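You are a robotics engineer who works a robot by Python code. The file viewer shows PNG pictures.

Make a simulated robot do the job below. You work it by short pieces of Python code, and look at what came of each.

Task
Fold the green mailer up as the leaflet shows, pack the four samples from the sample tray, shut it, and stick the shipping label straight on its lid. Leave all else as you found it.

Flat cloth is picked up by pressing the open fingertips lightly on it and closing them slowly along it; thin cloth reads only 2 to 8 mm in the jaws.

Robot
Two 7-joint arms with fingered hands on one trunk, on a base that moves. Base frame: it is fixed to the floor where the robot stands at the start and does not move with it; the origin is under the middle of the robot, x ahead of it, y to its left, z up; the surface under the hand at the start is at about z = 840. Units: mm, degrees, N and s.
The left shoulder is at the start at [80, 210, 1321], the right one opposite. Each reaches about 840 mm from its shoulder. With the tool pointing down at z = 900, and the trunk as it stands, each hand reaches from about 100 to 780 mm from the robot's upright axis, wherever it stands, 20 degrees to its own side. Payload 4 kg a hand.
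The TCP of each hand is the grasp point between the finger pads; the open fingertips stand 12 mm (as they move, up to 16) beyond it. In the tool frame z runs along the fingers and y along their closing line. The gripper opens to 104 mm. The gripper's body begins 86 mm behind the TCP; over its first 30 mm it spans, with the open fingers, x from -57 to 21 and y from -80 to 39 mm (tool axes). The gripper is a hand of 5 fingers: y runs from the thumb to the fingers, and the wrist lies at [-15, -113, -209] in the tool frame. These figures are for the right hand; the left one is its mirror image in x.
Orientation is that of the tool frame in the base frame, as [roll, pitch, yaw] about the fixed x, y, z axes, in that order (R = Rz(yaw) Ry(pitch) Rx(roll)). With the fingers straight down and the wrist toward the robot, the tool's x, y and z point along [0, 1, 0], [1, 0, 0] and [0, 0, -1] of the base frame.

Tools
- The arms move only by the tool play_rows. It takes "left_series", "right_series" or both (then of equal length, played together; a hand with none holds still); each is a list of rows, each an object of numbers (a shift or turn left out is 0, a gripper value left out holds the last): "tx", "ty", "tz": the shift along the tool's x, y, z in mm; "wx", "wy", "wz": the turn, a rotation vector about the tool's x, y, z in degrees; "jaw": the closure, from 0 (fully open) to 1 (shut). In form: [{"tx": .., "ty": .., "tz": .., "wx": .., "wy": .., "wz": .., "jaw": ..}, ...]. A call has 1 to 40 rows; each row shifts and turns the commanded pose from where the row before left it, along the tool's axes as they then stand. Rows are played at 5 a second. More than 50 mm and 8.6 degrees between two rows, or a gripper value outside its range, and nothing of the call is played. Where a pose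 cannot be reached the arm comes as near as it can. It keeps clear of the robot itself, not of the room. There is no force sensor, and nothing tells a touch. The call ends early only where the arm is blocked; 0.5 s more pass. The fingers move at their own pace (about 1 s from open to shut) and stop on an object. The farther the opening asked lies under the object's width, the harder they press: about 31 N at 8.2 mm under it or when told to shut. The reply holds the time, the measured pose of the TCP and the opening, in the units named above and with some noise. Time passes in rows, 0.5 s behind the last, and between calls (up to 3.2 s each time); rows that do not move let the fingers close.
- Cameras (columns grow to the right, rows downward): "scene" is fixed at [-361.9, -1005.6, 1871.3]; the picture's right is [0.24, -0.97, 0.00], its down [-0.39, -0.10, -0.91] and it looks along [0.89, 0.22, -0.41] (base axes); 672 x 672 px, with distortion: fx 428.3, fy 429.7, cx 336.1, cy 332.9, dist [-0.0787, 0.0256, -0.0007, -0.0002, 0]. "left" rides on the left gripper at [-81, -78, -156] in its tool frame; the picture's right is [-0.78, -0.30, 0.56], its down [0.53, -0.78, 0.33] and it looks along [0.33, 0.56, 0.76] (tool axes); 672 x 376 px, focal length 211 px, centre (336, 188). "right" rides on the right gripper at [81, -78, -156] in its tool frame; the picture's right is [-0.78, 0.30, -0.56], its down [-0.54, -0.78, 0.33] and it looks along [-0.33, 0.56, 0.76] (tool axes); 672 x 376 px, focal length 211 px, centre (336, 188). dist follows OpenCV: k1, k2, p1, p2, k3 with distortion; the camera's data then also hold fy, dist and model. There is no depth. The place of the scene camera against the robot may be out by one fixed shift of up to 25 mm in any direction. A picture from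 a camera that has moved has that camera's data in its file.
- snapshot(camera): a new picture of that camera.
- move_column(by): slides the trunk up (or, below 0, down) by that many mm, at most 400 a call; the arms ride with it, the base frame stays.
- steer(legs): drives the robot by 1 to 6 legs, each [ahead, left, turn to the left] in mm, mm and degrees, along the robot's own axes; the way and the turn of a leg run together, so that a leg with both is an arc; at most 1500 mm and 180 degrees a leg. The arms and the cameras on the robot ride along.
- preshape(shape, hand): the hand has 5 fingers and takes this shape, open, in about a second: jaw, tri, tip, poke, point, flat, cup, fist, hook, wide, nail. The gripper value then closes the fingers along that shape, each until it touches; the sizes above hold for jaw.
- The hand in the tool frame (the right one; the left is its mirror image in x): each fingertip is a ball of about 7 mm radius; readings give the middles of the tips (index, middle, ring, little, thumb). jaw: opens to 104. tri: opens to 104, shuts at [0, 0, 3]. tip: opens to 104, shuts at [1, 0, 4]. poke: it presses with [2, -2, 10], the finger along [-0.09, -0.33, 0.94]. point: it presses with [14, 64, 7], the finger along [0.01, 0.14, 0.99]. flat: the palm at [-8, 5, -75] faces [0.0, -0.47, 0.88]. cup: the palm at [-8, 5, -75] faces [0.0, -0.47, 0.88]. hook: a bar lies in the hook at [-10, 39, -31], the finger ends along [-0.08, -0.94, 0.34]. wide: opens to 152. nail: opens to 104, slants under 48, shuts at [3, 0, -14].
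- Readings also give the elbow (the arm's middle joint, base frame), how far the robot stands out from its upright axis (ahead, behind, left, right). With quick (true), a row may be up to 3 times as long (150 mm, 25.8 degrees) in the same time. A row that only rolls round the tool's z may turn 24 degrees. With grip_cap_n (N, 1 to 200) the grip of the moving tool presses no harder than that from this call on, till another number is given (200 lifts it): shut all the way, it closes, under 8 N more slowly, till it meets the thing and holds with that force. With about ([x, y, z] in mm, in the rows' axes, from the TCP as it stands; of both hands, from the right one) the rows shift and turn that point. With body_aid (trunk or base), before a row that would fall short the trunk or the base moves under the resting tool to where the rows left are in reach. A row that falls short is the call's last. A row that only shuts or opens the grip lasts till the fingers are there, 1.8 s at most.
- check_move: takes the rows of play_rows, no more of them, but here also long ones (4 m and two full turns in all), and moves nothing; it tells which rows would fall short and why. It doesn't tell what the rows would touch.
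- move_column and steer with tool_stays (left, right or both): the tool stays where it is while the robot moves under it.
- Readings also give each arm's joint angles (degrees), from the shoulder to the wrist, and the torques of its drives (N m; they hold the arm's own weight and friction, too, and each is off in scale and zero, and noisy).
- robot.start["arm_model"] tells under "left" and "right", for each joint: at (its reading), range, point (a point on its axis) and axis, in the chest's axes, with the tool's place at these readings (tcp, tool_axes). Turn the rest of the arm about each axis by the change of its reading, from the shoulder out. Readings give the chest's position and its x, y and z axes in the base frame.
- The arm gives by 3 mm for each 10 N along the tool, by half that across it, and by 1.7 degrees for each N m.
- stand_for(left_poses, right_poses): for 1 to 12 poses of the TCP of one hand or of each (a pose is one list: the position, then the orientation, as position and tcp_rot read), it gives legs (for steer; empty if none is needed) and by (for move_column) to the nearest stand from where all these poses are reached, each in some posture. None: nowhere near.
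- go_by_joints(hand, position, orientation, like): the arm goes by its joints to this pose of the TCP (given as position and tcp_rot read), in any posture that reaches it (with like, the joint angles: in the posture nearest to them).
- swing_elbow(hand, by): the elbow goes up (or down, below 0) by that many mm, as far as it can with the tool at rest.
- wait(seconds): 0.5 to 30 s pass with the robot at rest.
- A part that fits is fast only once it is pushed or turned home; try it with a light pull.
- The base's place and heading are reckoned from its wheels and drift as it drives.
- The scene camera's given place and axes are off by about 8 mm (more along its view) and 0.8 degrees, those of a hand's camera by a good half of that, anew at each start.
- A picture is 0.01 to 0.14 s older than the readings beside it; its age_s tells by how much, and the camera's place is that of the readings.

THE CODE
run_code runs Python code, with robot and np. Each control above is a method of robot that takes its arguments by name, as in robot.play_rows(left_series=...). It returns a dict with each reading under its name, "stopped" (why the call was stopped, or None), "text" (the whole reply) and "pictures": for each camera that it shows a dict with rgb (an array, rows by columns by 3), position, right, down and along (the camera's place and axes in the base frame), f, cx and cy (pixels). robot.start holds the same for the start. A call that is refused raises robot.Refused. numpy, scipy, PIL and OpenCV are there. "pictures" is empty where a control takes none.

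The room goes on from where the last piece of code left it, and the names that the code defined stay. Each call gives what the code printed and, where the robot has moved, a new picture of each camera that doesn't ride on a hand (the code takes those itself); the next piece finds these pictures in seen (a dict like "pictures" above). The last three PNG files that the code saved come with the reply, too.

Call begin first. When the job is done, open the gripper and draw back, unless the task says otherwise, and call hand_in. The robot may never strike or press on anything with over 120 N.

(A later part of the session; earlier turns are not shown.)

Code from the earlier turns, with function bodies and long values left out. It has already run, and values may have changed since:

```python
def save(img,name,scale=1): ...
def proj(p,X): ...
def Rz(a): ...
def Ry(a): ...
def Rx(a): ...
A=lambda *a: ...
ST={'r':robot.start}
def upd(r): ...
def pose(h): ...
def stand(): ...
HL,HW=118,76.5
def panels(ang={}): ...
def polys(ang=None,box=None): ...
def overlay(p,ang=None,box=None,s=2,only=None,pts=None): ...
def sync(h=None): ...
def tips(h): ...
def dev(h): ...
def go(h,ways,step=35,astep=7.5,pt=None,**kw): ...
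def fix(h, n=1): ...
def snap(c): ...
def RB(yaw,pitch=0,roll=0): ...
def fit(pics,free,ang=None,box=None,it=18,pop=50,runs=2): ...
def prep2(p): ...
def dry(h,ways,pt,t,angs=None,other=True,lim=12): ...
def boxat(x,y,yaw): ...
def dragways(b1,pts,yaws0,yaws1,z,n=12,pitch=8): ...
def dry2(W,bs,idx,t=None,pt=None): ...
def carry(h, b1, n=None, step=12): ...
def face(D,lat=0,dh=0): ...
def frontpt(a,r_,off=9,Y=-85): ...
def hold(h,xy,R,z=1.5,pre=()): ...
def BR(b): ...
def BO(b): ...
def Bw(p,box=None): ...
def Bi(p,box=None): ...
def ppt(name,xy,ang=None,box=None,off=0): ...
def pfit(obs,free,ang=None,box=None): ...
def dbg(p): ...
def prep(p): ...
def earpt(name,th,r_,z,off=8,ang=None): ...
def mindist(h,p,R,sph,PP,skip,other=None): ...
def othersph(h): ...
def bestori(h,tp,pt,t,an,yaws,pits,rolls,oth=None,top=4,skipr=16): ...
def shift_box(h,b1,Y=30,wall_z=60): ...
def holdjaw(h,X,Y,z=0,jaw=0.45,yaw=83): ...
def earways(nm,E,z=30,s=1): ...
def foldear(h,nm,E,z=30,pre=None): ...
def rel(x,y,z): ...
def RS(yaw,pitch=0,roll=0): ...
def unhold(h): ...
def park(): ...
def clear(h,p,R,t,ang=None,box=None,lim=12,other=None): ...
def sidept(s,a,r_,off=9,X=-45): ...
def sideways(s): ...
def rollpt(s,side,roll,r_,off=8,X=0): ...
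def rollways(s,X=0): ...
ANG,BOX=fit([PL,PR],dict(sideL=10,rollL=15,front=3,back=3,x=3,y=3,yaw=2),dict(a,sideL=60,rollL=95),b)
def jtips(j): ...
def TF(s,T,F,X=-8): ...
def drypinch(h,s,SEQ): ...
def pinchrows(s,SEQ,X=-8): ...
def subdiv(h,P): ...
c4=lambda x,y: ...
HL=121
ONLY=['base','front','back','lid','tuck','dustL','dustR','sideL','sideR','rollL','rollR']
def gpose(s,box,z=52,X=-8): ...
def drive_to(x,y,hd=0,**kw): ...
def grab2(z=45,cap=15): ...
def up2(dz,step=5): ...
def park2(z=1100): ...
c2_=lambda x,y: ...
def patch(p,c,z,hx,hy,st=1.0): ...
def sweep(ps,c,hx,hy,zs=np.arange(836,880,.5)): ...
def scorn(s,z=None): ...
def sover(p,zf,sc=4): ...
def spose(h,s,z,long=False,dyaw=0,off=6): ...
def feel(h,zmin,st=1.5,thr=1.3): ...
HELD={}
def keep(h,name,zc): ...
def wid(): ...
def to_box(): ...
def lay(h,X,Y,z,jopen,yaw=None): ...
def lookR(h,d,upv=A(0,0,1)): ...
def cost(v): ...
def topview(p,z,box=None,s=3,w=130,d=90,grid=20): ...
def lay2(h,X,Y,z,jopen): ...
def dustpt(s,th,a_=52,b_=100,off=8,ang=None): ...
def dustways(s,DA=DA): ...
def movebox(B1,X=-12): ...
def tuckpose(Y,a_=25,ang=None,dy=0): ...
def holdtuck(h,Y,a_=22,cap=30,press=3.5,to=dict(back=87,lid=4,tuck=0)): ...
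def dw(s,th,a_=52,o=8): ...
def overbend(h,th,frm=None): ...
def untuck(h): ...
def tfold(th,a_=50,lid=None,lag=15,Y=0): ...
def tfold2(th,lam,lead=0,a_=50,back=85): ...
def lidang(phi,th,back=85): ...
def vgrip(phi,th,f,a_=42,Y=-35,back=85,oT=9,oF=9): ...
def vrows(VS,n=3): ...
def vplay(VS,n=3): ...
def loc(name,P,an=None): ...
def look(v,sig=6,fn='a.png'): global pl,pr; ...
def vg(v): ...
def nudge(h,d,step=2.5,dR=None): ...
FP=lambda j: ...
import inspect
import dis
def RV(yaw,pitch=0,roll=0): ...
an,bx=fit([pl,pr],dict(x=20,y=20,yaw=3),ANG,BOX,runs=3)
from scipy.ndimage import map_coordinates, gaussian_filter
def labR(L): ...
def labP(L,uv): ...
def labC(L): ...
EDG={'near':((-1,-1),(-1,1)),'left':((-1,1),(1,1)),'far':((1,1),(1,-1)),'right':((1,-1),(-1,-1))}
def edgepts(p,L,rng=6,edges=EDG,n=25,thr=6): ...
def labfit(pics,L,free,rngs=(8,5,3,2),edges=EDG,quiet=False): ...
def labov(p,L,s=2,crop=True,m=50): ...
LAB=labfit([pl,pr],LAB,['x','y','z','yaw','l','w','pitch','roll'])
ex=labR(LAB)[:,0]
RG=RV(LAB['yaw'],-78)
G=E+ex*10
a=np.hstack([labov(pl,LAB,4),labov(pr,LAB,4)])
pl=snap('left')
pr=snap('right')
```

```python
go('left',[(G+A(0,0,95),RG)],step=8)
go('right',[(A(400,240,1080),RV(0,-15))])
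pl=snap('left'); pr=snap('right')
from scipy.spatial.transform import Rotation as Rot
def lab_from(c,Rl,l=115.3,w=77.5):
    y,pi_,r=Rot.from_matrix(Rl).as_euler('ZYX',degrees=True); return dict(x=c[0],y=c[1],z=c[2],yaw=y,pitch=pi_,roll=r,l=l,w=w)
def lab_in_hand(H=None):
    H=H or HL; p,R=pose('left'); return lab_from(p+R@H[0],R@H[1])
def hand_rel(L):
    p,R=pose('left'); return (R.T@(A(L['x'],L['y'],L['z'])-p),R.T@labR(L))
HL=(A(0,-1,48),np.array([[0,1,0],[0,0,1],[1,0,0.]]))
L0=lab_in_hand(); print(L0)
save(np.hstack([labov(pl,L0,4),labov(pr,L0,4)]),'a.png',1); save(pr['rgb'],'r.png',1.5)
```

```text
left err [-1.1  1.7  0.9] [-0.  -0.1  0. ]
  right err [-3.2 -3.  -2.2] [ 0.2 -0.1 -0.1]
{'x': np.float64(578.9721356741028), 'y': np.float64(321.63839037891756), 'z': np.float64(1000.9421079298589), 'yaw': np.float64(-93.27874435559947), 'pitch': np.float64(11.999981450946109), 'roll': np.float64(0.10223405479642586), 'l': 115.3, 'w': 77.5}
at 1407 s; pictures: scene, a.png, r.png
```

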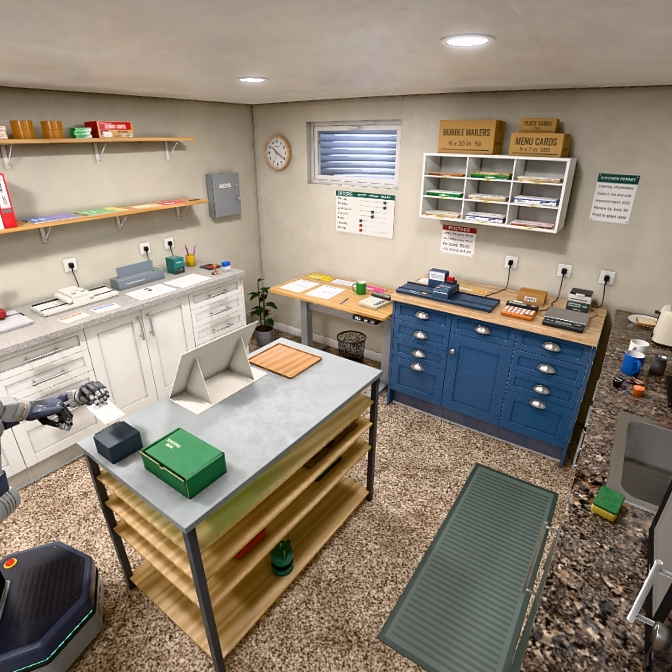

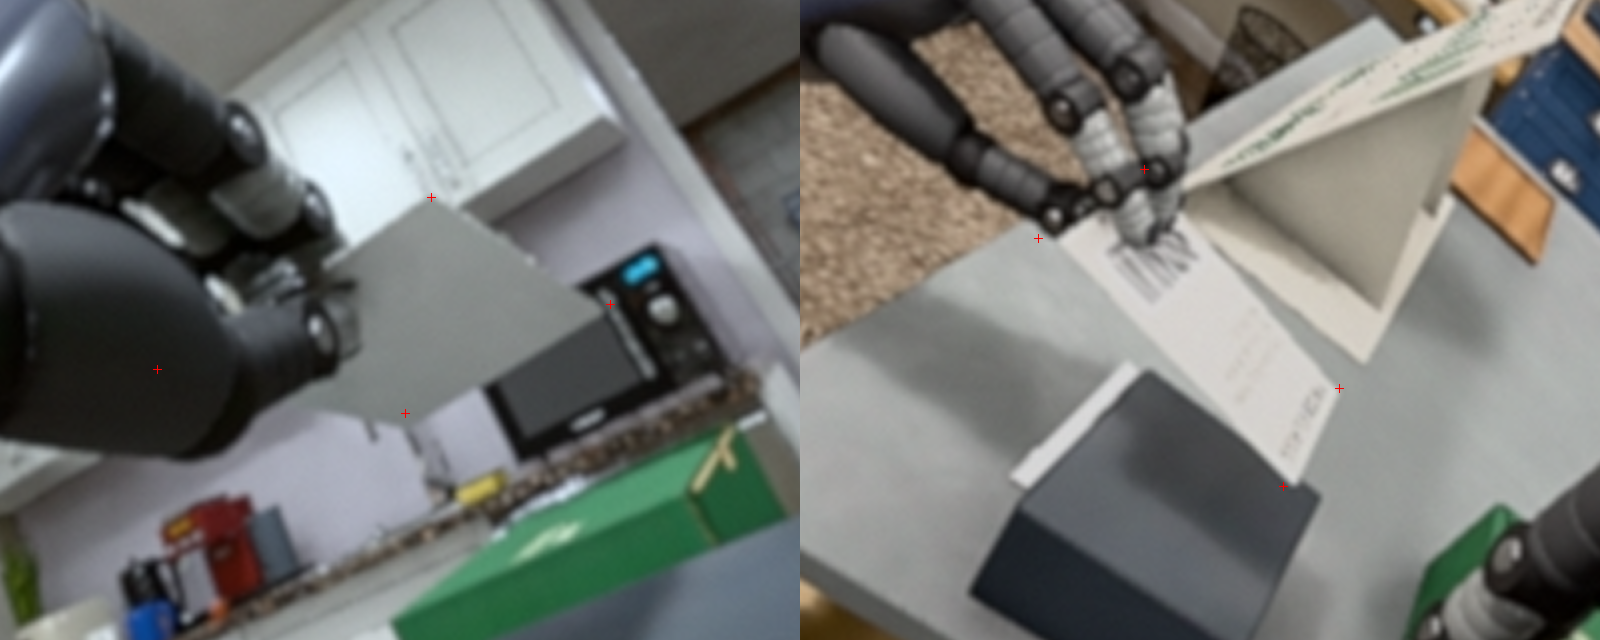

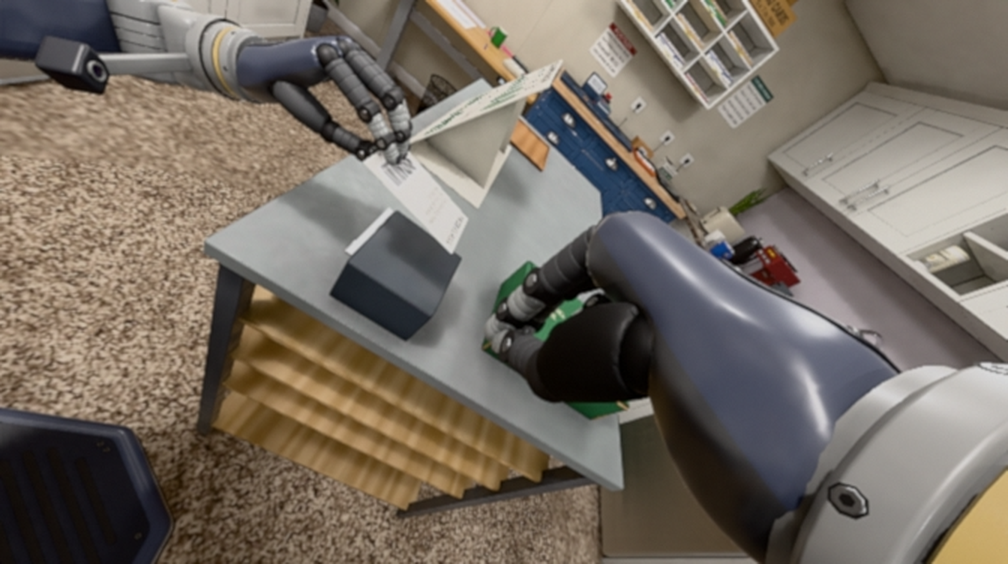

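```python
go('right',[(rel(350,-270,1080),RS(15,-5))])
upd(robot.move_column(by=120)); sync(); print(stand(),pose('left')[0],pose('right')[0])
drive_to(120,450,-10)
drive_to(115,-50,0)
pl=snap('left'); print(ST['r']['left_fingertips'])
L0=lab_in_hand(); a=labov(pl,L0,4)
drive_to(120,-440,30)
drive_to(310,-470,42)
pl=snap('left'); pr=snap('right'); L0=lab_in_hand(); print(ST['r']['left_fingertips'],pose('left')[0],pose('right')[0])
save(np.hstack([a,labov(pl,L0,4)]),'a.png',1); save(pr['rgb'],'r.png',1.5)
```

```text
right err [-0.7 -3.1 -2.2] [ 0.3 -0.1  0.2]
[ 188.5  582.   -34.8 1338.6] [ 583.   367.1 1130.5] [ 320.9  157.4 1196. ]
base [115.3 448.  -10.1] None
base [115.8 -58.4  -0.3] None
[[-4.6, 4.9, 4.2], [11.2, 4.6, 3.0], [28.4, 5.4, 0.9], [41.8, 3.0, -11.8], [0.5, -6.5, 3.0]]
base [ 117.2 -444.5   29.9] None
base [ 309.8 -468.4   42.4] None
[[-4.6, 4.9, 4.2], [12.0, 5.3, 4.4], [28.4, 5.4, 0.9], [41.8, 3.0, -11.8], [0.5, -6.5, 3.0]] [ 610.7 -130.9 1130.9] [ 755.7 -432.4 1196. ]
at 1421 s; pictures: scene, a.png, r.png
```

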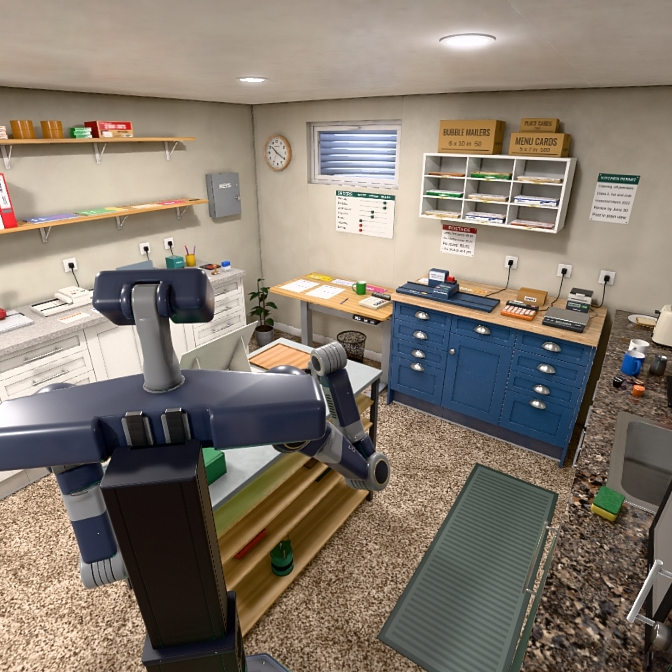

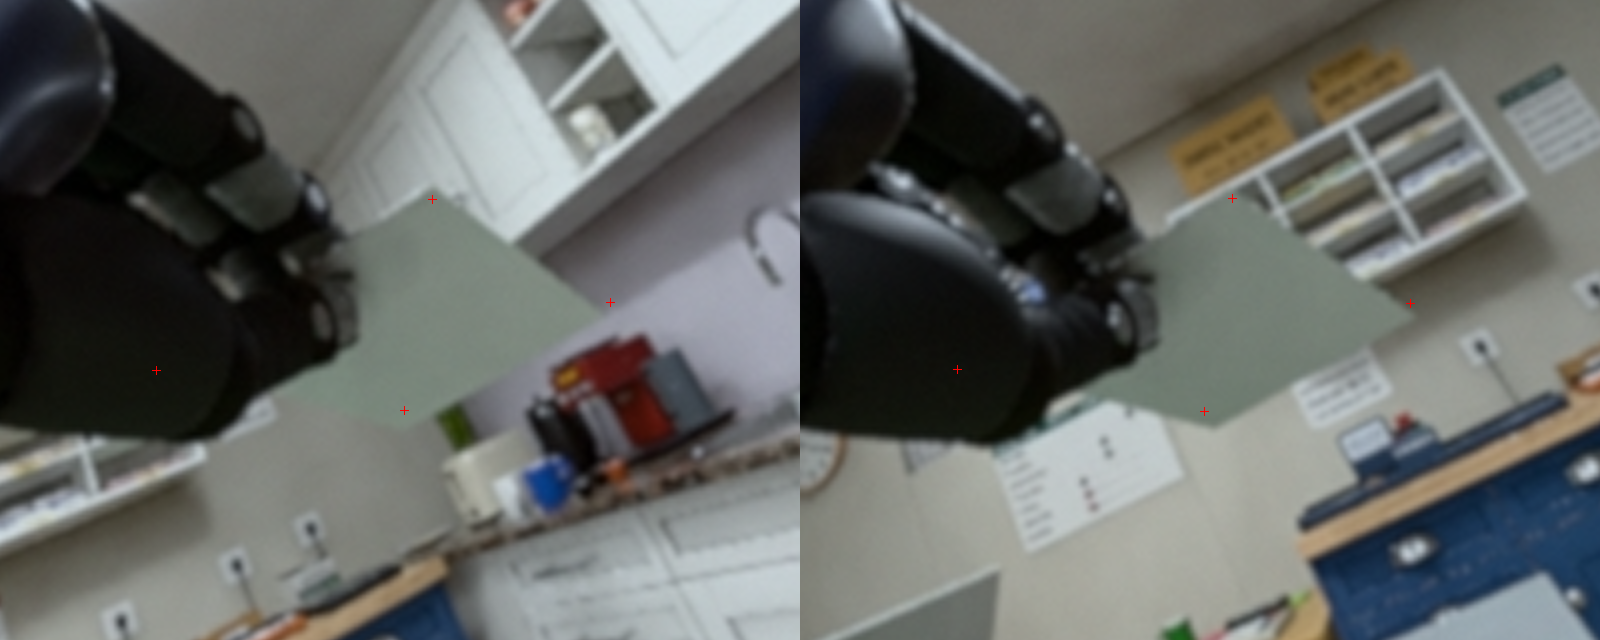

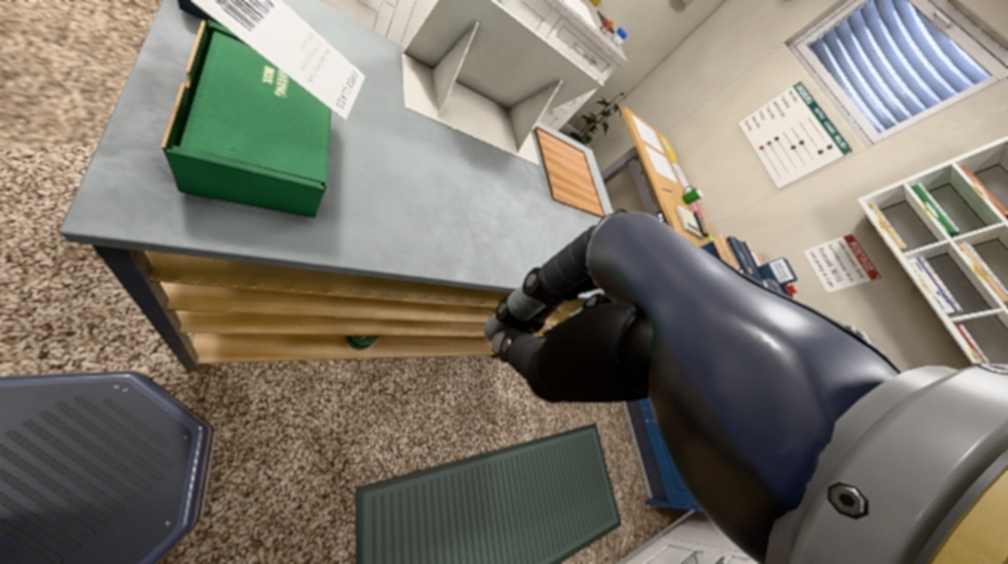

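```python
an,bx=fit([pr],dict(x=20,y=20,yaw=3),ANG,BOX,runs=3); BOX.update(bx)
go('left',[(Bw([-150,-19,290]),RB(0,-78))],step=20,astep=4)
upd(robot.move_column(by=-90)); sync(); print(stand(),Bi(pose('left')[0]),Bi(pose('right')[0]))
go('right',[(Bw([90,-200,240]),RB(85,0)),(Bw([90,-50,170]),RB(90,0))])
print(ST['r']['left_joint angles'],ST['r']['right_joint angles'])
pl=snap('left'); pr=snap('right')
an,bx=fit([pr],dict(x=8,y=8,yaw=2),ANG,BOX,runs=3); BOX.update(bx)
save(np.vstack([overlay(pl,an,bx,only=ONLY),overlay(pr,an,bx,only=ONLY)]),'a.png',1)
save(topview(pr,78,BOX,s=4,w=140,d=110),'t.png',1)
```

```text
Traceback (most recent call last):
  File "code194", line 1, in <module>
    an,bx=fit([pr],dict(x=20,y=20,yaw=3),ANG,BOX,runs=3); BOX.update(bx)
          ~~~^^^^^^^^^^^^^^^^^^^^^^^^^^^^^^^^^^^^^^^^^^^
  File "code31", line 17, in fit
    V=rng.multivariate_normal(mu,C*1.3,pop); V[0]=mu; s=np.array([f(v,0) for v in V]); el=V[np.argsort(-s)[:pop//5]]
                                                                  ~^^^^^
  File "code31", line 12, in f
    PP=polys(*un(v)); return sum(score(p,PP,lev) for p in pics)-2*(((v-mu0)/sg)**2).sum()
  File "code17", line 60, in polys
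    F,S=panels(ANG if ang is None else ang)
        ~~~~~~^^^^^^^^^^^^^^^^^^^^^^^^^^^^^
TypeError: bad operand type for unary -: 'tuple'
at 1421 s; pictures: none, as the robot has not moved
```

```python
HLAB=HL; HL=121.0
def lab_in_hand(H=None):
    H=H or HLAB; p,R=pose('left'); return lab_from(p+R@H[0],R@H[1])
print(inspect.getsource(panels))
import types
mine={'G','E','ex','L0','RG','EDG','LAB','t','a','b','an','bx','HL','Rot','RV','q','e','m','el','R','st','back','n','f','p','BLK'}
def names(c):
    s=set(i.argval for i in dis.get_instructions(c) if i.opname=='LOAD_GLOBAL')
    for k in c.co_consts:
        if isinstance(k,types.CodeType): s|=names(k)
    return s
for k,v in list(globals().items()):
    if isinstance(v,types.FunctionType) and v.__code__.co_filename.startswith('code'):
        c=names(v.__code__)&mine
        if c: print(k,c)
```

```text
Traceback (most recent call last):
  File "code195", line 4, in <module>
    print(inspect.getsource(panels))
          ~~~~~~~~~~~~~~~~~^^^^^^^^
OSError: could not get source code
at 1421 s; pictures: none, as the robot has not moved
```

```python
import types
mine={'G','E','ex','L0','RG','EDG','LAB','t','a','b','an','bx','HL','Rot','RV','q','e','m','el','R','st','back','n','f','p','BLK','names','mine'}
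def _names(c):
    s=set(i.argval for i in dis.get_instructions(c) if i.opname=='LOAD_GLOBAL')
    for k in c.co_consts:
        if isinstance(k,types.CodeType): s|=_names(k)
    return s
for k_,v_ in list(globals().items()):
    if isinstance(v_,types.FunctionType) and v_.__code__.co_filename.startswith('code'):
        c_=_names(v_.__code__)&mine
        if c_: print(k_,c_)
print(_names(panels.__code__), HW, HL)
for k_,P_ in polys(ANG,BOX).items(): print(k_,np.array([Bi(x) for x in P_]).round(1).tolist())
```

```text
Rz {'Rot'}
Ry {'Rot'}
Rx {'Rot'}
rpy2R {'Rot'}
R2rpy {'Rot'}
interp {'Rot'}
rows_of {'Rot'}
move {'Rot'}
corr {'Rot'}
dev {'Rot'}
clear {'BLK'}
sidept {'HL'}
edgepts {'EDG'}
labfit {'EDG'}
lab_from {'Rot'}
{'np', 'HL', 'HW', 'A', 'Ry', 'float'} 76.5 121.0
base [[-76.5, -121.0, 0.0], [76.5, -121.0, 0.0], [76.5, 121.0, 0.0], [-76.5, 121.0, 0.0]]
front [[-76.5, 118.5, 0.0], [-80.0, 118.5, 76.4], [-80.0, -118.5, 76.4], [-76.5, -118.5, 0.0]]
back [[76.5, -118.5, 0.0], [79.3, -118.5, 78.9], [79.3, 118.5, 78.9], [76.5, 118.5, 0.0]]
lid [[79.3, -112.0, 78.9], [-69.1, -112.0, 74.3], [-69.1, 112.0, 74.3], [79.3, 112.0, 78.9]]
tuck [[-69.1, -107.0, 74.3], [-69.3, -107.0, 14.3], [-69.4, -95.0, 2.3], [-69.4, 95.0, 2.3], [-69.3, 107.0, 14.3], [-69.1, 107.0, 74.3]]
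sideL [[77.5, 121.0, 0.0], [77.5, 121.0, 77.5], [-77.5, 121.0, 77.5], [-77.5, 121.0, 0.0]]
stripL [[73.5, 121.0, 77.5], [73.5, 114.0, 77.5], [-73.5, 114.0, 77.5], [-73.5, 121.0, 77.5]]
rollL [[73.5, 114.0, 77.5], [70.5, 114.0, 1.5], [-70.5, 114.0, 1.5], [-73.5, 114.0, 77.5]]
earBL [[76.6, 118.5, 3.0], [4.7, 118.5, 5.6], [6.7, 118.5, 62.5], [31.1, 118.5, 72.7], [79.1, 118.5, 74.0]]
earFL [[-76.6, 118.5, 3.0], [-4.7, 118.5, 6.3], [-7.3, 118.5, 63.2], [-31.8, 118.5, 73.1], [-79.9, 118.5, 73.9]]
dustL [[76.3, 111.5, 78.9], [70.9, 110.0, 58.7], [58.5, 108.6, 40.4], [39.1, 107.4, 22.8], [15.5, 106.3, 8.1], [-38.5, 106.3, 6.4], [-62.6, 111.5, 74.5]]
sideR [[-77.5, -121.0, 0.0], [-77.5, -121.0, 77.5], [77.5, -121.0, 77.5], [77.5, -121.0, 0.0]]
stripR [[-73.5, -121.0, 77.5], [-73.5, -114.0, 77.5], [73.5, -114.0, 77.5], [73.5, -121.0, 77.5]]
rollR [[-73.5, -114.0, 77.5], [-70.5, -114.0, 1.5], [70.5, -114.0, 1.5], [73.5, -114.0, 77.5]]
earBR [[76.6, -118.5, 3.0], [4.7, -118.5, 5.6], [6.7, -118.5, 62.5], [31.1, -118.5, 72.7], [79.1, -118.5, 74.0]]
earFR [[-76.6, -118.5, 3.0], [-4.7, -118.5, 6.3], [-7.3, -118.5, 63.2], [-31.8, -118.5, 73.1], [-79.9, -118.5, 73.9]]
dustR [[76.3, -111.5, 78.9], [70.9, -110.9, 58.7], [58.5, -110.4, 40.3], [39.1, -110.0, 22.7], [15.5, -109.6, 7.9], [-38.5, -109.6, 6.2], [-62.6, -111.5, 74.5]]
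at 1421 s; pictures: none, as the robot has not moved
```

```python
an,bx=fit([pr],dict(x=20,y=20,yaw=3),ANG,BOX,runs=3); BOX.update(bx)
go('left',[(Bw([-150,-19,290]),RB(0,-78))],step=20,astep=4)
upd(robot.move_column(by=-90)); sync(); print(stand(),Bi(pose('left')[0]),Bi(pose('right')[0]))
go('right',[(Bw([90,-200,240]),RB(85,0)),(Bw([90,-50,170]),RB(90,0))])
print(ST['r']['left_joint angles'],ST['r']['right_joint angles'])
pl=snap('left'); pr=snap('right')
an,bx=fit([pr],dict(x=8,y=8,yaw=2),ANG,BOX,runs=3); BOX.update(bx)
save(np.vstack([overlay(pl,an,bx,only=ONLY),overlay(pr,an,bx,only=ONLY)]),'a.png',1)
save(topview(pr,78,BOX,s=4,w=140,d=110),'t.png',1)
```

```text
fit {'x': 637.7, 'y': -12.1, 'yaw': -3.1} [1820, 1818, 1818] spread [0.2 0.1 0.1]
  left err [-2.   1.8  0.9] [0.2 0.1 0.1]
[ 309.7 -468.4   42.4 1250.3] [-150.2  -19.5  202.1] [ 139.7 -413.5  264.6]
  right err [ 0.6 -0.3  3.1] [-0.1 -0.2 -0.2]
[42.4, -3.3, -0.8, 94.1, 115.0, -87.1, -90.8] [15.2, 65.1, -61.2, 77.0, 53.8, -72.4, 5.1]
fit {'x': 638.4, 'y': -9.7, 'yaw': -3.0} [5049, 5049, 5049] spread [0.  0.  0.1]
at 1428 s; pictures: scene, a.png, t.png
```

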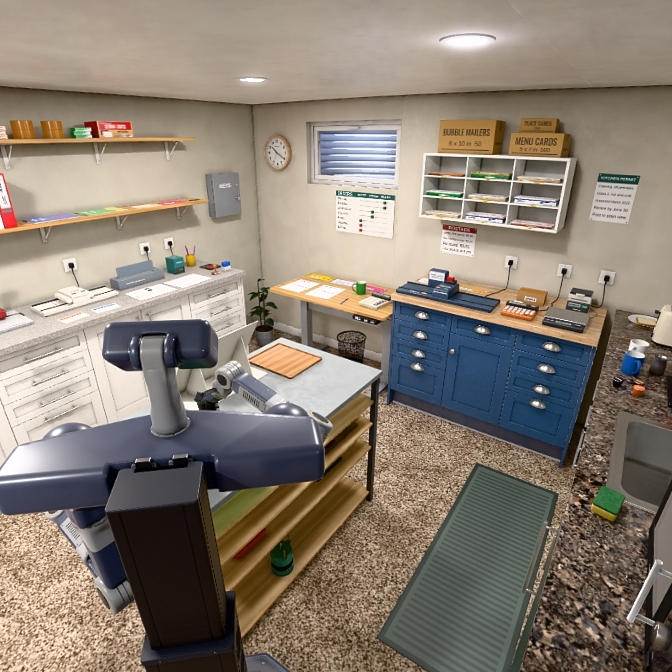

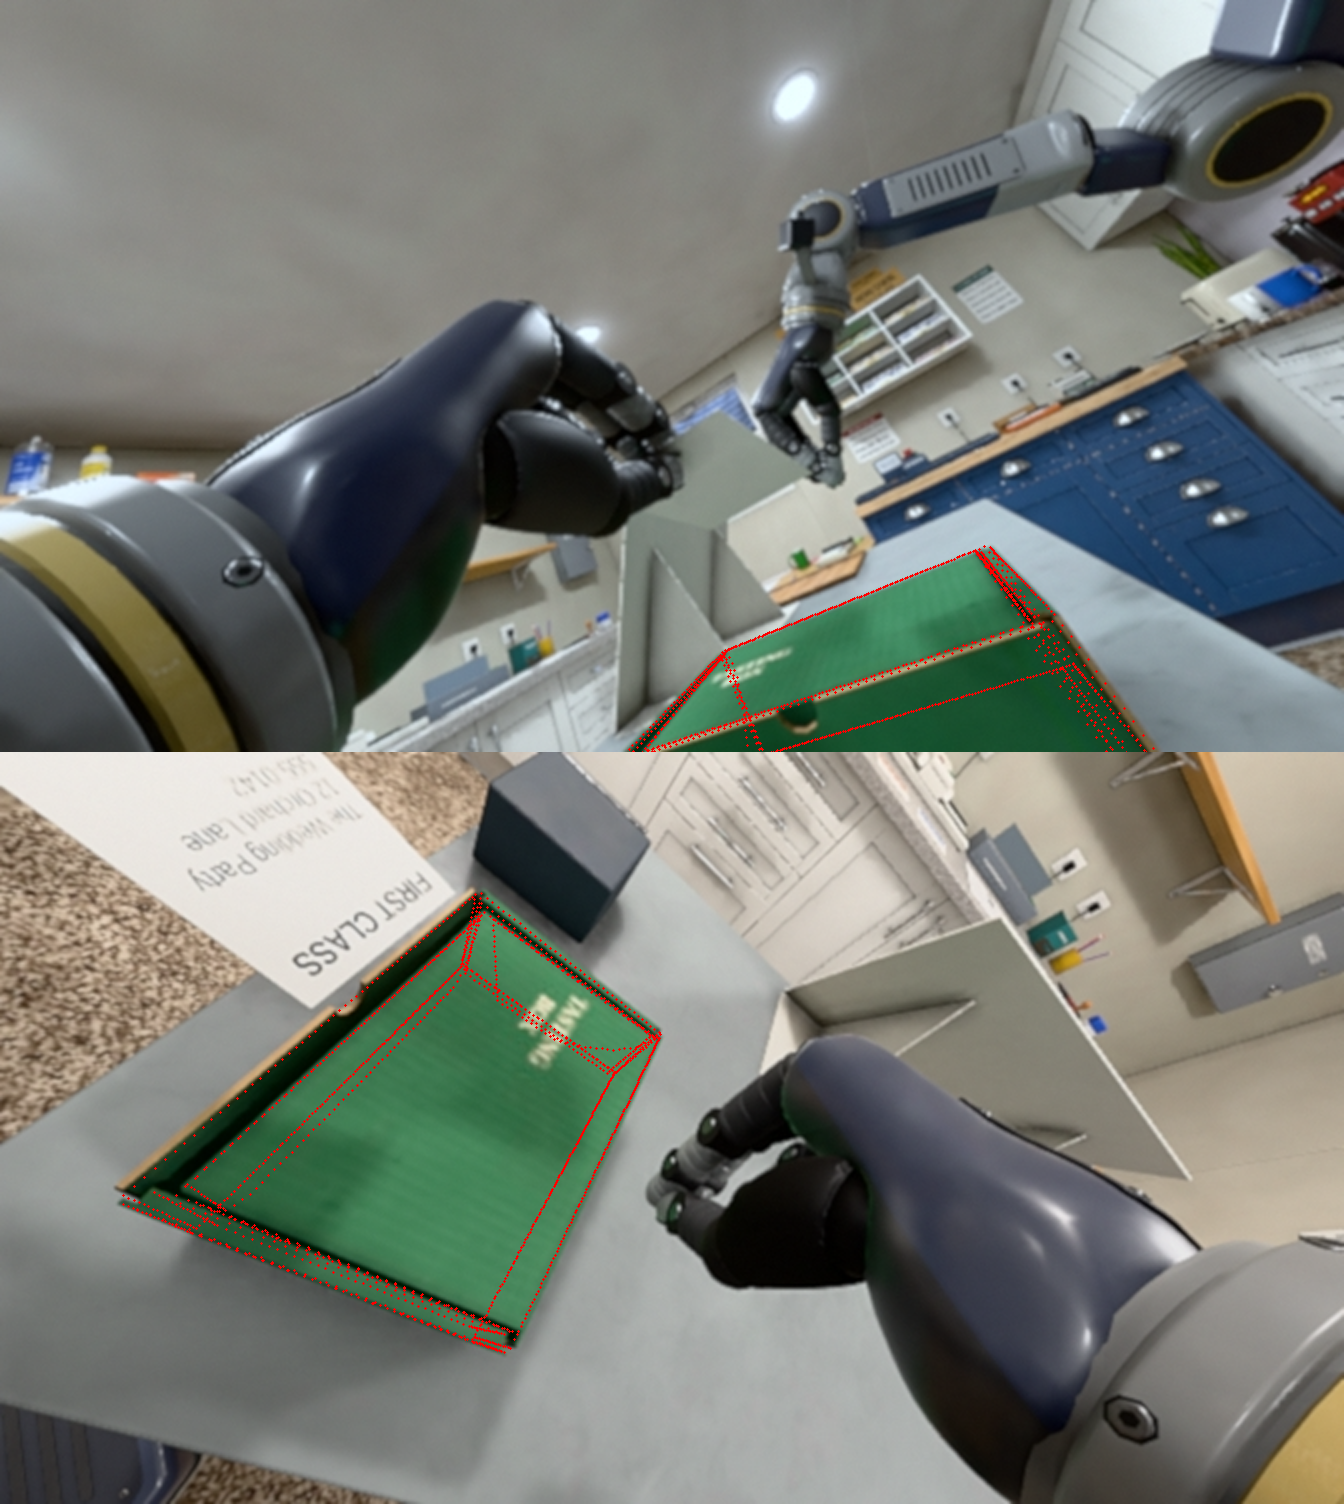

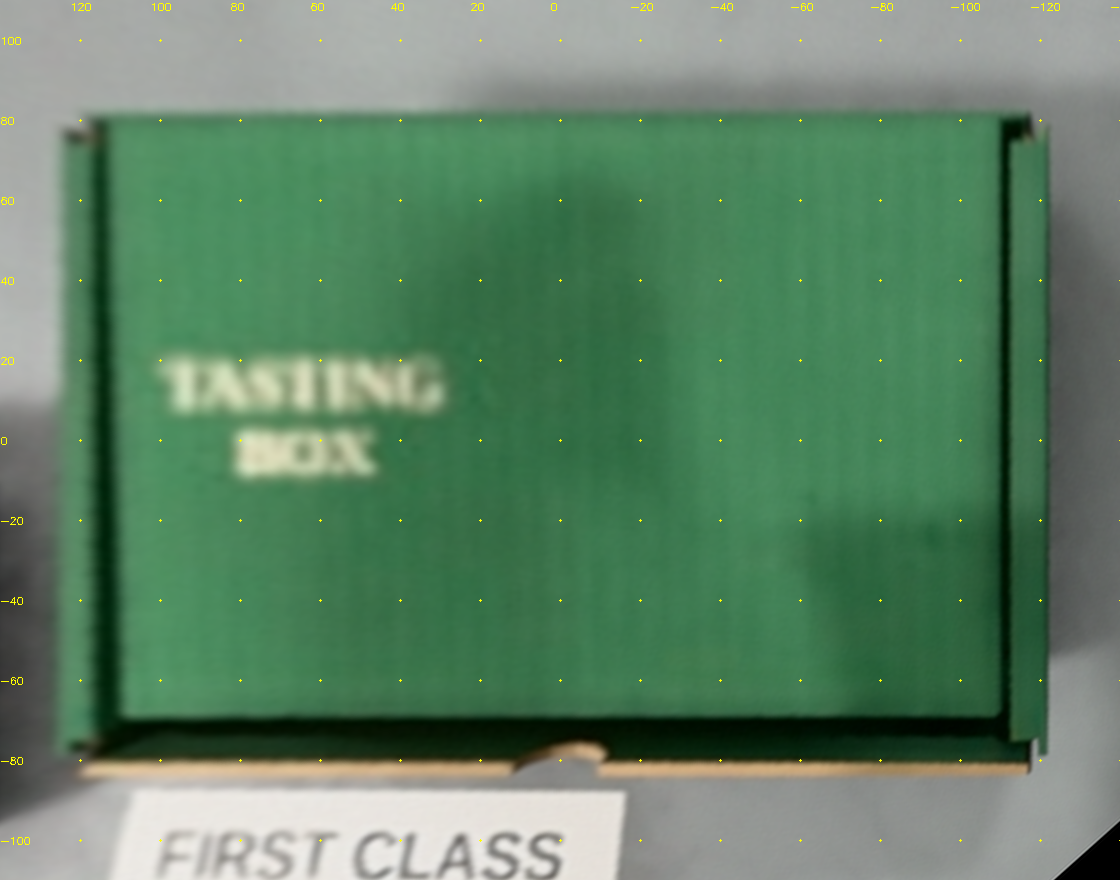

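```python
go('left',[(Bw([-41,-18.5,140]),RB(0,-76))],step=15,astep=4)
go('right',[(Bw([85,-30,140]),RB(90,0))])
pl=snap('left'); pr=snap('right')
HLAB=(A(0,-3,48),Rx(2)@np.array([[0,1,0],[0,0,1],[1,0,0.]]))
L0=lab_in_hand()
def labB(L): 
    C=np.array([Bi(c) for c in labC(L)]); print(' B centre',C.mean(0).round(1),'yaw',round(L['yaw']-BOX['yaw'],2),'pitch',round(L['pitch'],1),'roll',round(L['roll'],1),'corners',C.round(1).tolist()); return C
labB(L0)
L1=labfit([pr],L0,['x','y','z','yaw','pitch','roll'],rngs=(12,8,5,3,2)); labB(L1)
save(np.vstack([labov(pl,L1,2,False),labov(pr,L1,2,False)]),'a.png',1)
```

```text
left err [-1.3  0.5 -1.3] [-0.1 -0.2 -0. ]
  right err [2.3 0.6 2. ] [-0.1 -0.2 -0.2]
 B centre [  3.3 -17.9 124.4] yaw -0.07 pitch 15.8 roll -0.2 corners [[-52.2, -56.6, 140.3], [-52.2, 20.9, 140.0], [58.8, 20.8, 108.6], [58.7, -56.7, 108.9]]
{'x': 641.4, 'y': -26.9, 'z': 964.8, 'yaw': -2.3, 'pitch': 17.6, 'roll': -2.7, 'l': 115.3, 'w': 77.5} n 82 med 0.01
 B centre [  4.  -17.  123.6] yaw 0.67 pitch 17.6 roll -2.7 corners [[-50.0, -56.3, 142.7], [-52.0, 21.1, 139.2], [57.9, 22.4, 104.4], [59.9, -55.0, 107.9]]
at 1432 s; pictures: scene, a.png
```

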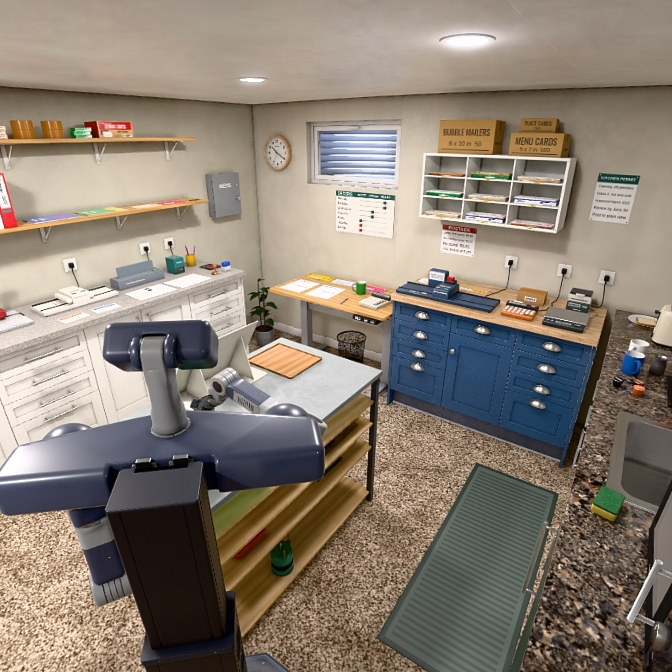

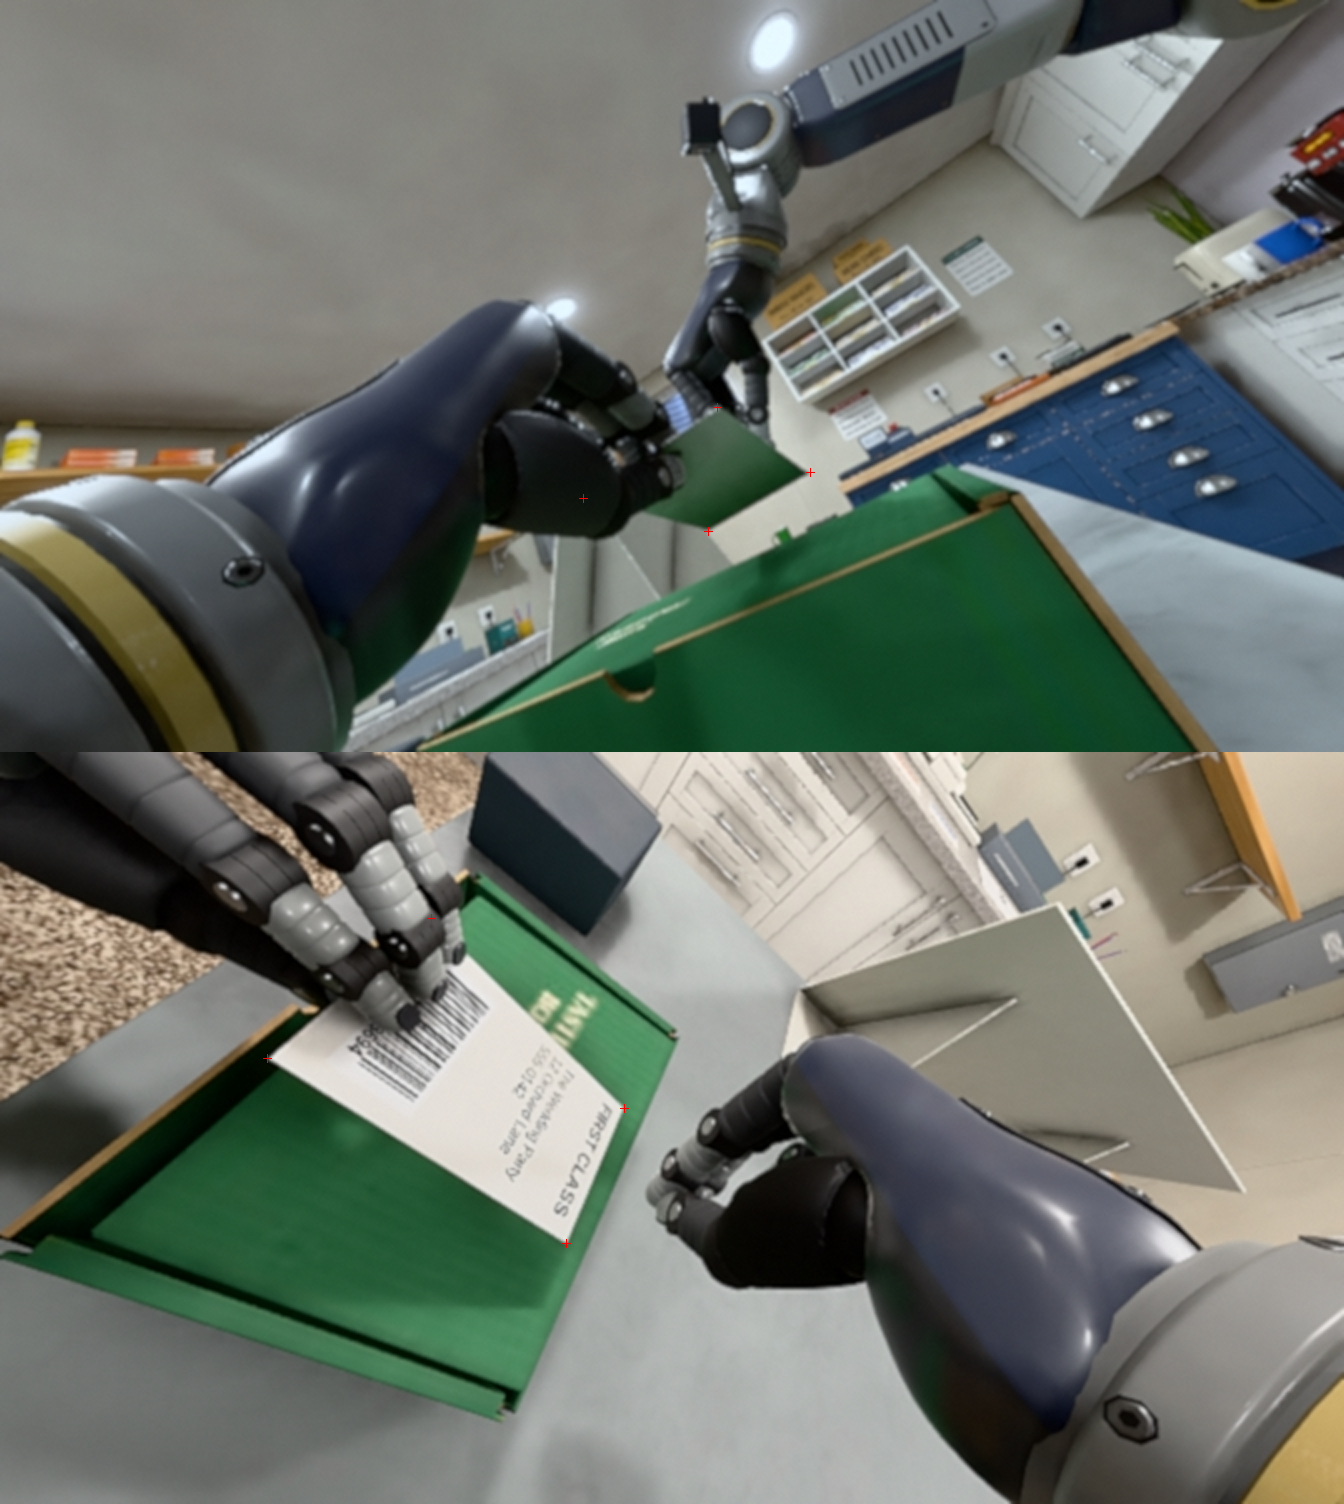

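```python
def edgepts(p,L,rng=6,edges=EDG,n=25,thr=6):
    under=(p['position']-A(L['x'],L['y'],L['z']))@labR(L)[:,2]<0
    g=gaussian_filter(p['rgb'].astype(float).min(2),0.6); out=[]
    c=proj(p,labP(L,(0,0)))[0][0]
    for k in edges:
        if under and k=='near': continue
        a,b=EDG[k]; S=np.linspace(0.06,0.94,n); UV=np.array(a)+S[:,None]*np.subtract(b,a)
        if under and k=='left': UV=UV[UV[:,0]>0.2]
        if k=='near' and HELD: UV=UV[UV[:,1]<-0.45]
        if k=='left' and HELD: UV=UV[UV[:,0]>-0.5]
        uv=proj(p,labP(L,UV))[0]; t=uv[-1]-uv[0]; t/=np.linalg.norm(t); nn=np.array([-t[1],t[0]])
        if nn@(uv.mean(0)-c)<0: nn=-nn
        for q in uv:
            if not(3<q[0]<g.shape[1]-4 and 3<q[1]<g.shape[0]-4): continue
            s=np.arange(-rng,rng+.01,0.125); P=q+s[:,None]*nn
            v=map_coordinates(g,[P[:,1],P[:,0]],order=3,mode='nearest'); d=-np.gradient(v,s)*(-1 if under else 1); i=d.argmax()
            if d[i]>thr and 0<i<len(s)-1: out.append((k,P[i]))
    return out
HELD=True
F6=['x','y','z','yaw','pitch','roll']
L1=labfit([pr],L1,F6,rngs=(4,3,2)); labB(L1)
L2=labfit([pl,pr],L1,F6,rngs=(5,3,2)); labB(L2)
an,bx=fit([pl,pr],dict(x=3,y=3,yaw=1,z=1.5,lid=1.5,back=1,front=1),ANG,BOX,runs=3)
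an2,bx2=fit([pr],dict(x=3,y=3,yaw=1,z=1.5,lid=1.5,back=1,front=1),ANG,BOX,runs=3)
save(np.hstack([labov(pl,L2,6),labov(pr,L2,3)]),'a.png',1)
save(topview(pr,78,BOX,s=4,w=140,d=110),'t.png',1)
```

```text
{'x': 641.5, 'y': -27.0, 'z': 965.0, 'yaw': -2.3, 'pitch': 17.7, 'roll': -2.8, 'l': 115.3, 'w': 77.5} n 75 med 0.02
 B centre [  4.  -17.1 123.8] yaw 0.73 pitch 17.7 roll -2.8 corners [[-49.9, -56.5, 143.1], [-52.0, 20.9, 139.5], [57.8, 22.3, 104.5], [60.0, -55.1, 108.0]]
{'x': 641.2, 'y': -26.7, 'z': 964.6, 'yaw': -2.5, 'pitch': 16.7, 'roll': -2.4, 'l': 115.3, 'w': 77.5} n 130 med 0.14
 B centre [  3.7 -16.9 123.4] yaw 0.53 pitch 16.7 roll -2.4 corners [[-50.7, -56.1, 141.5], [-52.3, 21.3, 138.5], [58.1, 22.4, 105.2], [59.7, -55.1, 108.3]]
fit {'x': 636.7, 'y': -10.4, 'yaw': -3.2, 'z': 840.0, 'lid': 93.9, 'back': 87.6, 'front': 86.6} [7786, 7780, 7772] spread [1.7 0.1 0.  0.1 1.  1.1 1.6]
fit {'x': 637.2, 'y': -10.0, 'yaw': -2.9, 'z': 844.2, 'lid': 92.6, 'back': 87.9, 'front': 87.4} [3881, 3880, 3880] spread [0.2 0.1 0.1 0.3 0.  0.2 0.1]
at 1432 s; pictures: a.png, t.png
```

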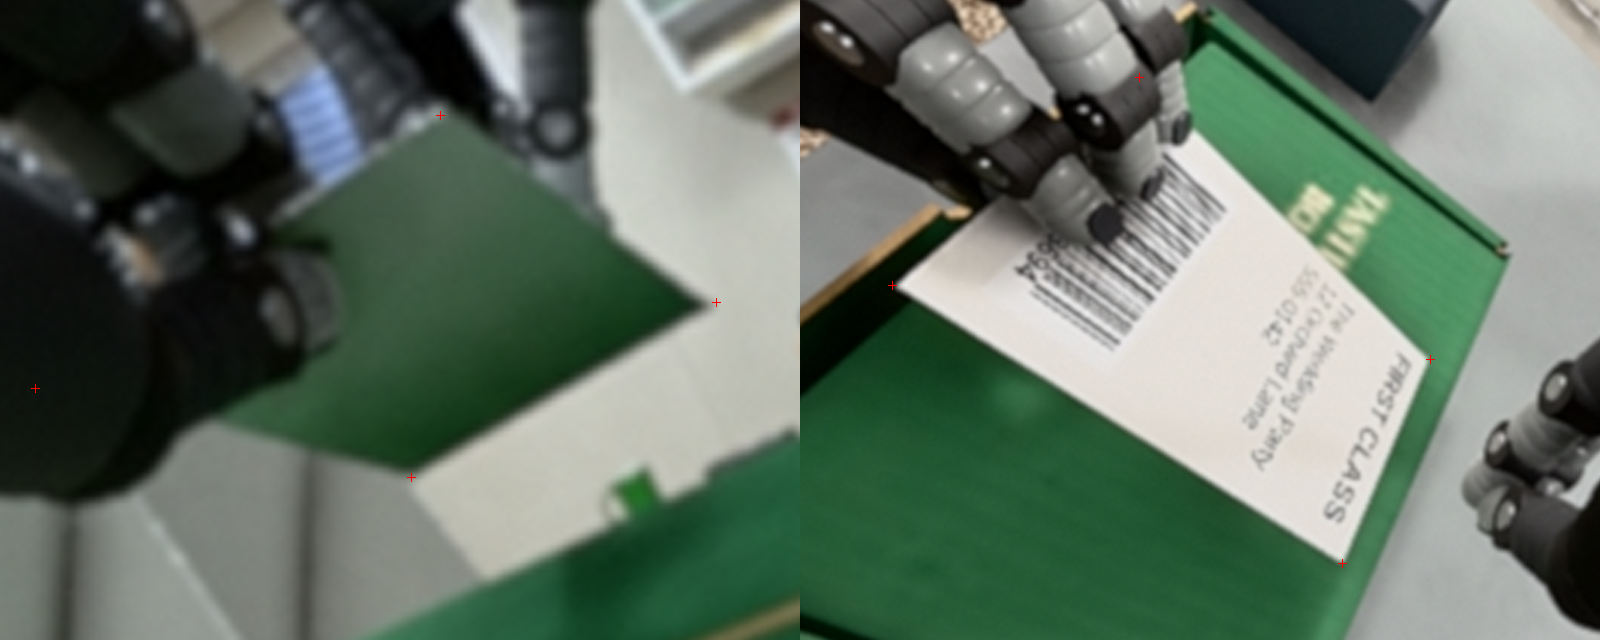

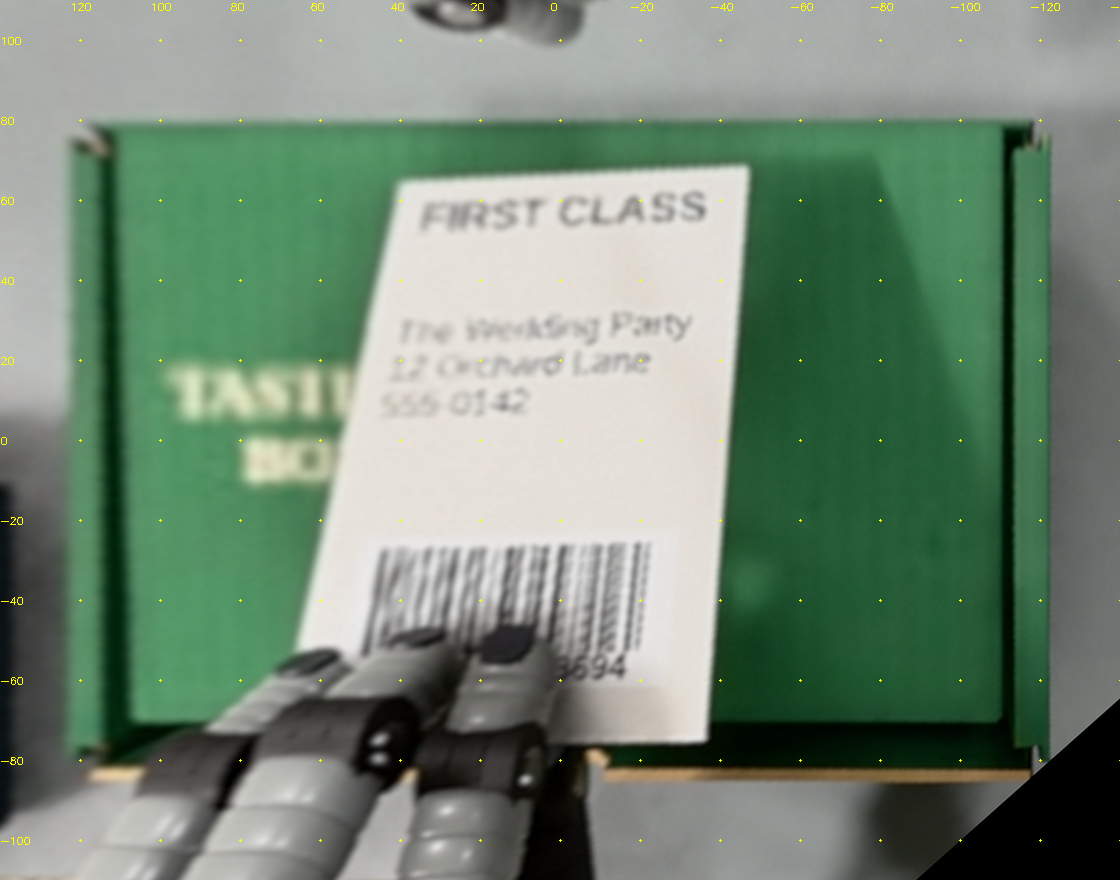

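```python
HLAB=hand_rel(L2); print(HLAB)
def place(dz,tilt=17,X=62,Y=-19.4,yaw=0):
    Rl=Rz(BOX['yaw']+yaw)@Ry(tilt); c=Bw([X,Y,79.5+dz])-Rl[:,0]*57.65
    R=Rl@HLAB[1].T; return c-R@HLAB[0],R
for tl in (15,17,19):
    P_,R_=place(0,tl)
    print(tl,Bi(P_).round(1),clear('left',P_,R_,jtips(1.0),lim=15),clear('left',P_,R_,jtips(0.9),lim=15))
P_,R_=place(7,18)
go('left',[(P_,R_)],step=6,astep=1.5); fix('left')
pl=snap('left'); pr=snap('right')
L1=labfit([pr],lab_in_hand(),F6,rngs=(6,4,3,2)); labB(L1)
L2=labfit([pl,pr],L1,F6,rngs=(5,3,2)); labB(L2)
save(np.vstack([labov(pl,L2,2,False),labov(pr,L2,2,False)]),'a.png',1)
save(topview(pr,78,BOX,s=4,w=140,d=110),'t.png',1)
```

```text
(array([ 1. , -3.9, 48.7]), array([[ 0. ,  1. ,  0. ],
       [-0.1, -0. ,  1. ],
       [ 1. , -0. ,  0.1]]))
15 [-40.5 -20.  108.4] {'front': ('thumb1', 2), 'lid': ('thumb1', 5), 'tuck': ('thumb1', 5)} {'front': ('thumb1', -2), 'lid': ('thumb1', 1), 'tuck': ('thumb1', 1)}
17 [-39.4 -20.  112. ] {'front': ('thumb1', 6), 'lid': ('thumb1', 10), 'tuck': ('thumb1', 10)} {'front': ('thumb1', 3), 'lid': ('thumb1', 6), 'tuck': ('thumb1', 6)}
19 [-38.2 -20.  115.5] {'front': ('thumb1', 11), 'lid': ('thumb1', 14), 'tuck': ('thumb1', 14)} {'front': ('thumb1', 8), 'lid': ('thumb1', 10), 'tuck': ('thumb1', 10)}
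  left err [-1.6  0.5  0.6] [-0.5 -0.4  0. ]
  left fixed (array([ 2. ,  0.4, -0.7]), array([0.1, 0.1, 0.1]))
{'x': 646.0, 'y': -29.4, 'z': 944.4, 'yaw': -2.8, 'pitch': 19.0, 'roll': -0.5, 'l': 115.3, 'w': 77.5} n 75 med 0.03
 B centre [  8.6 -19.3 103.2] yaw 0.2 pitch 19.0 roll -0.5 corners [[-45.6, -58.2, 122.3], [-46.1, 19.3, 121.7], [62.9, 19.7, 84.1], [63.4, -57.8, 84.7]]
{'x': 645.4, 'y': -29.3, 'z': 944.6, 'yaw': -2.9, 'pitch': 18.0, 'roll': -0.1, 'l': 115.3, 'w': 77.5} n 135 med 0.13
 B centre [  8.1 -19.2 103.4] yaw 0.09 pitch 18.0 roll -0.1 corners [[-46.6, -58.1, 121.3], [-46.8, 19.4, 121.2], [62.8, 19.6, 85.5], [63.0, -57.9, 85.6]]
at 1434 s; pictures: scene, a.png, t.png
```

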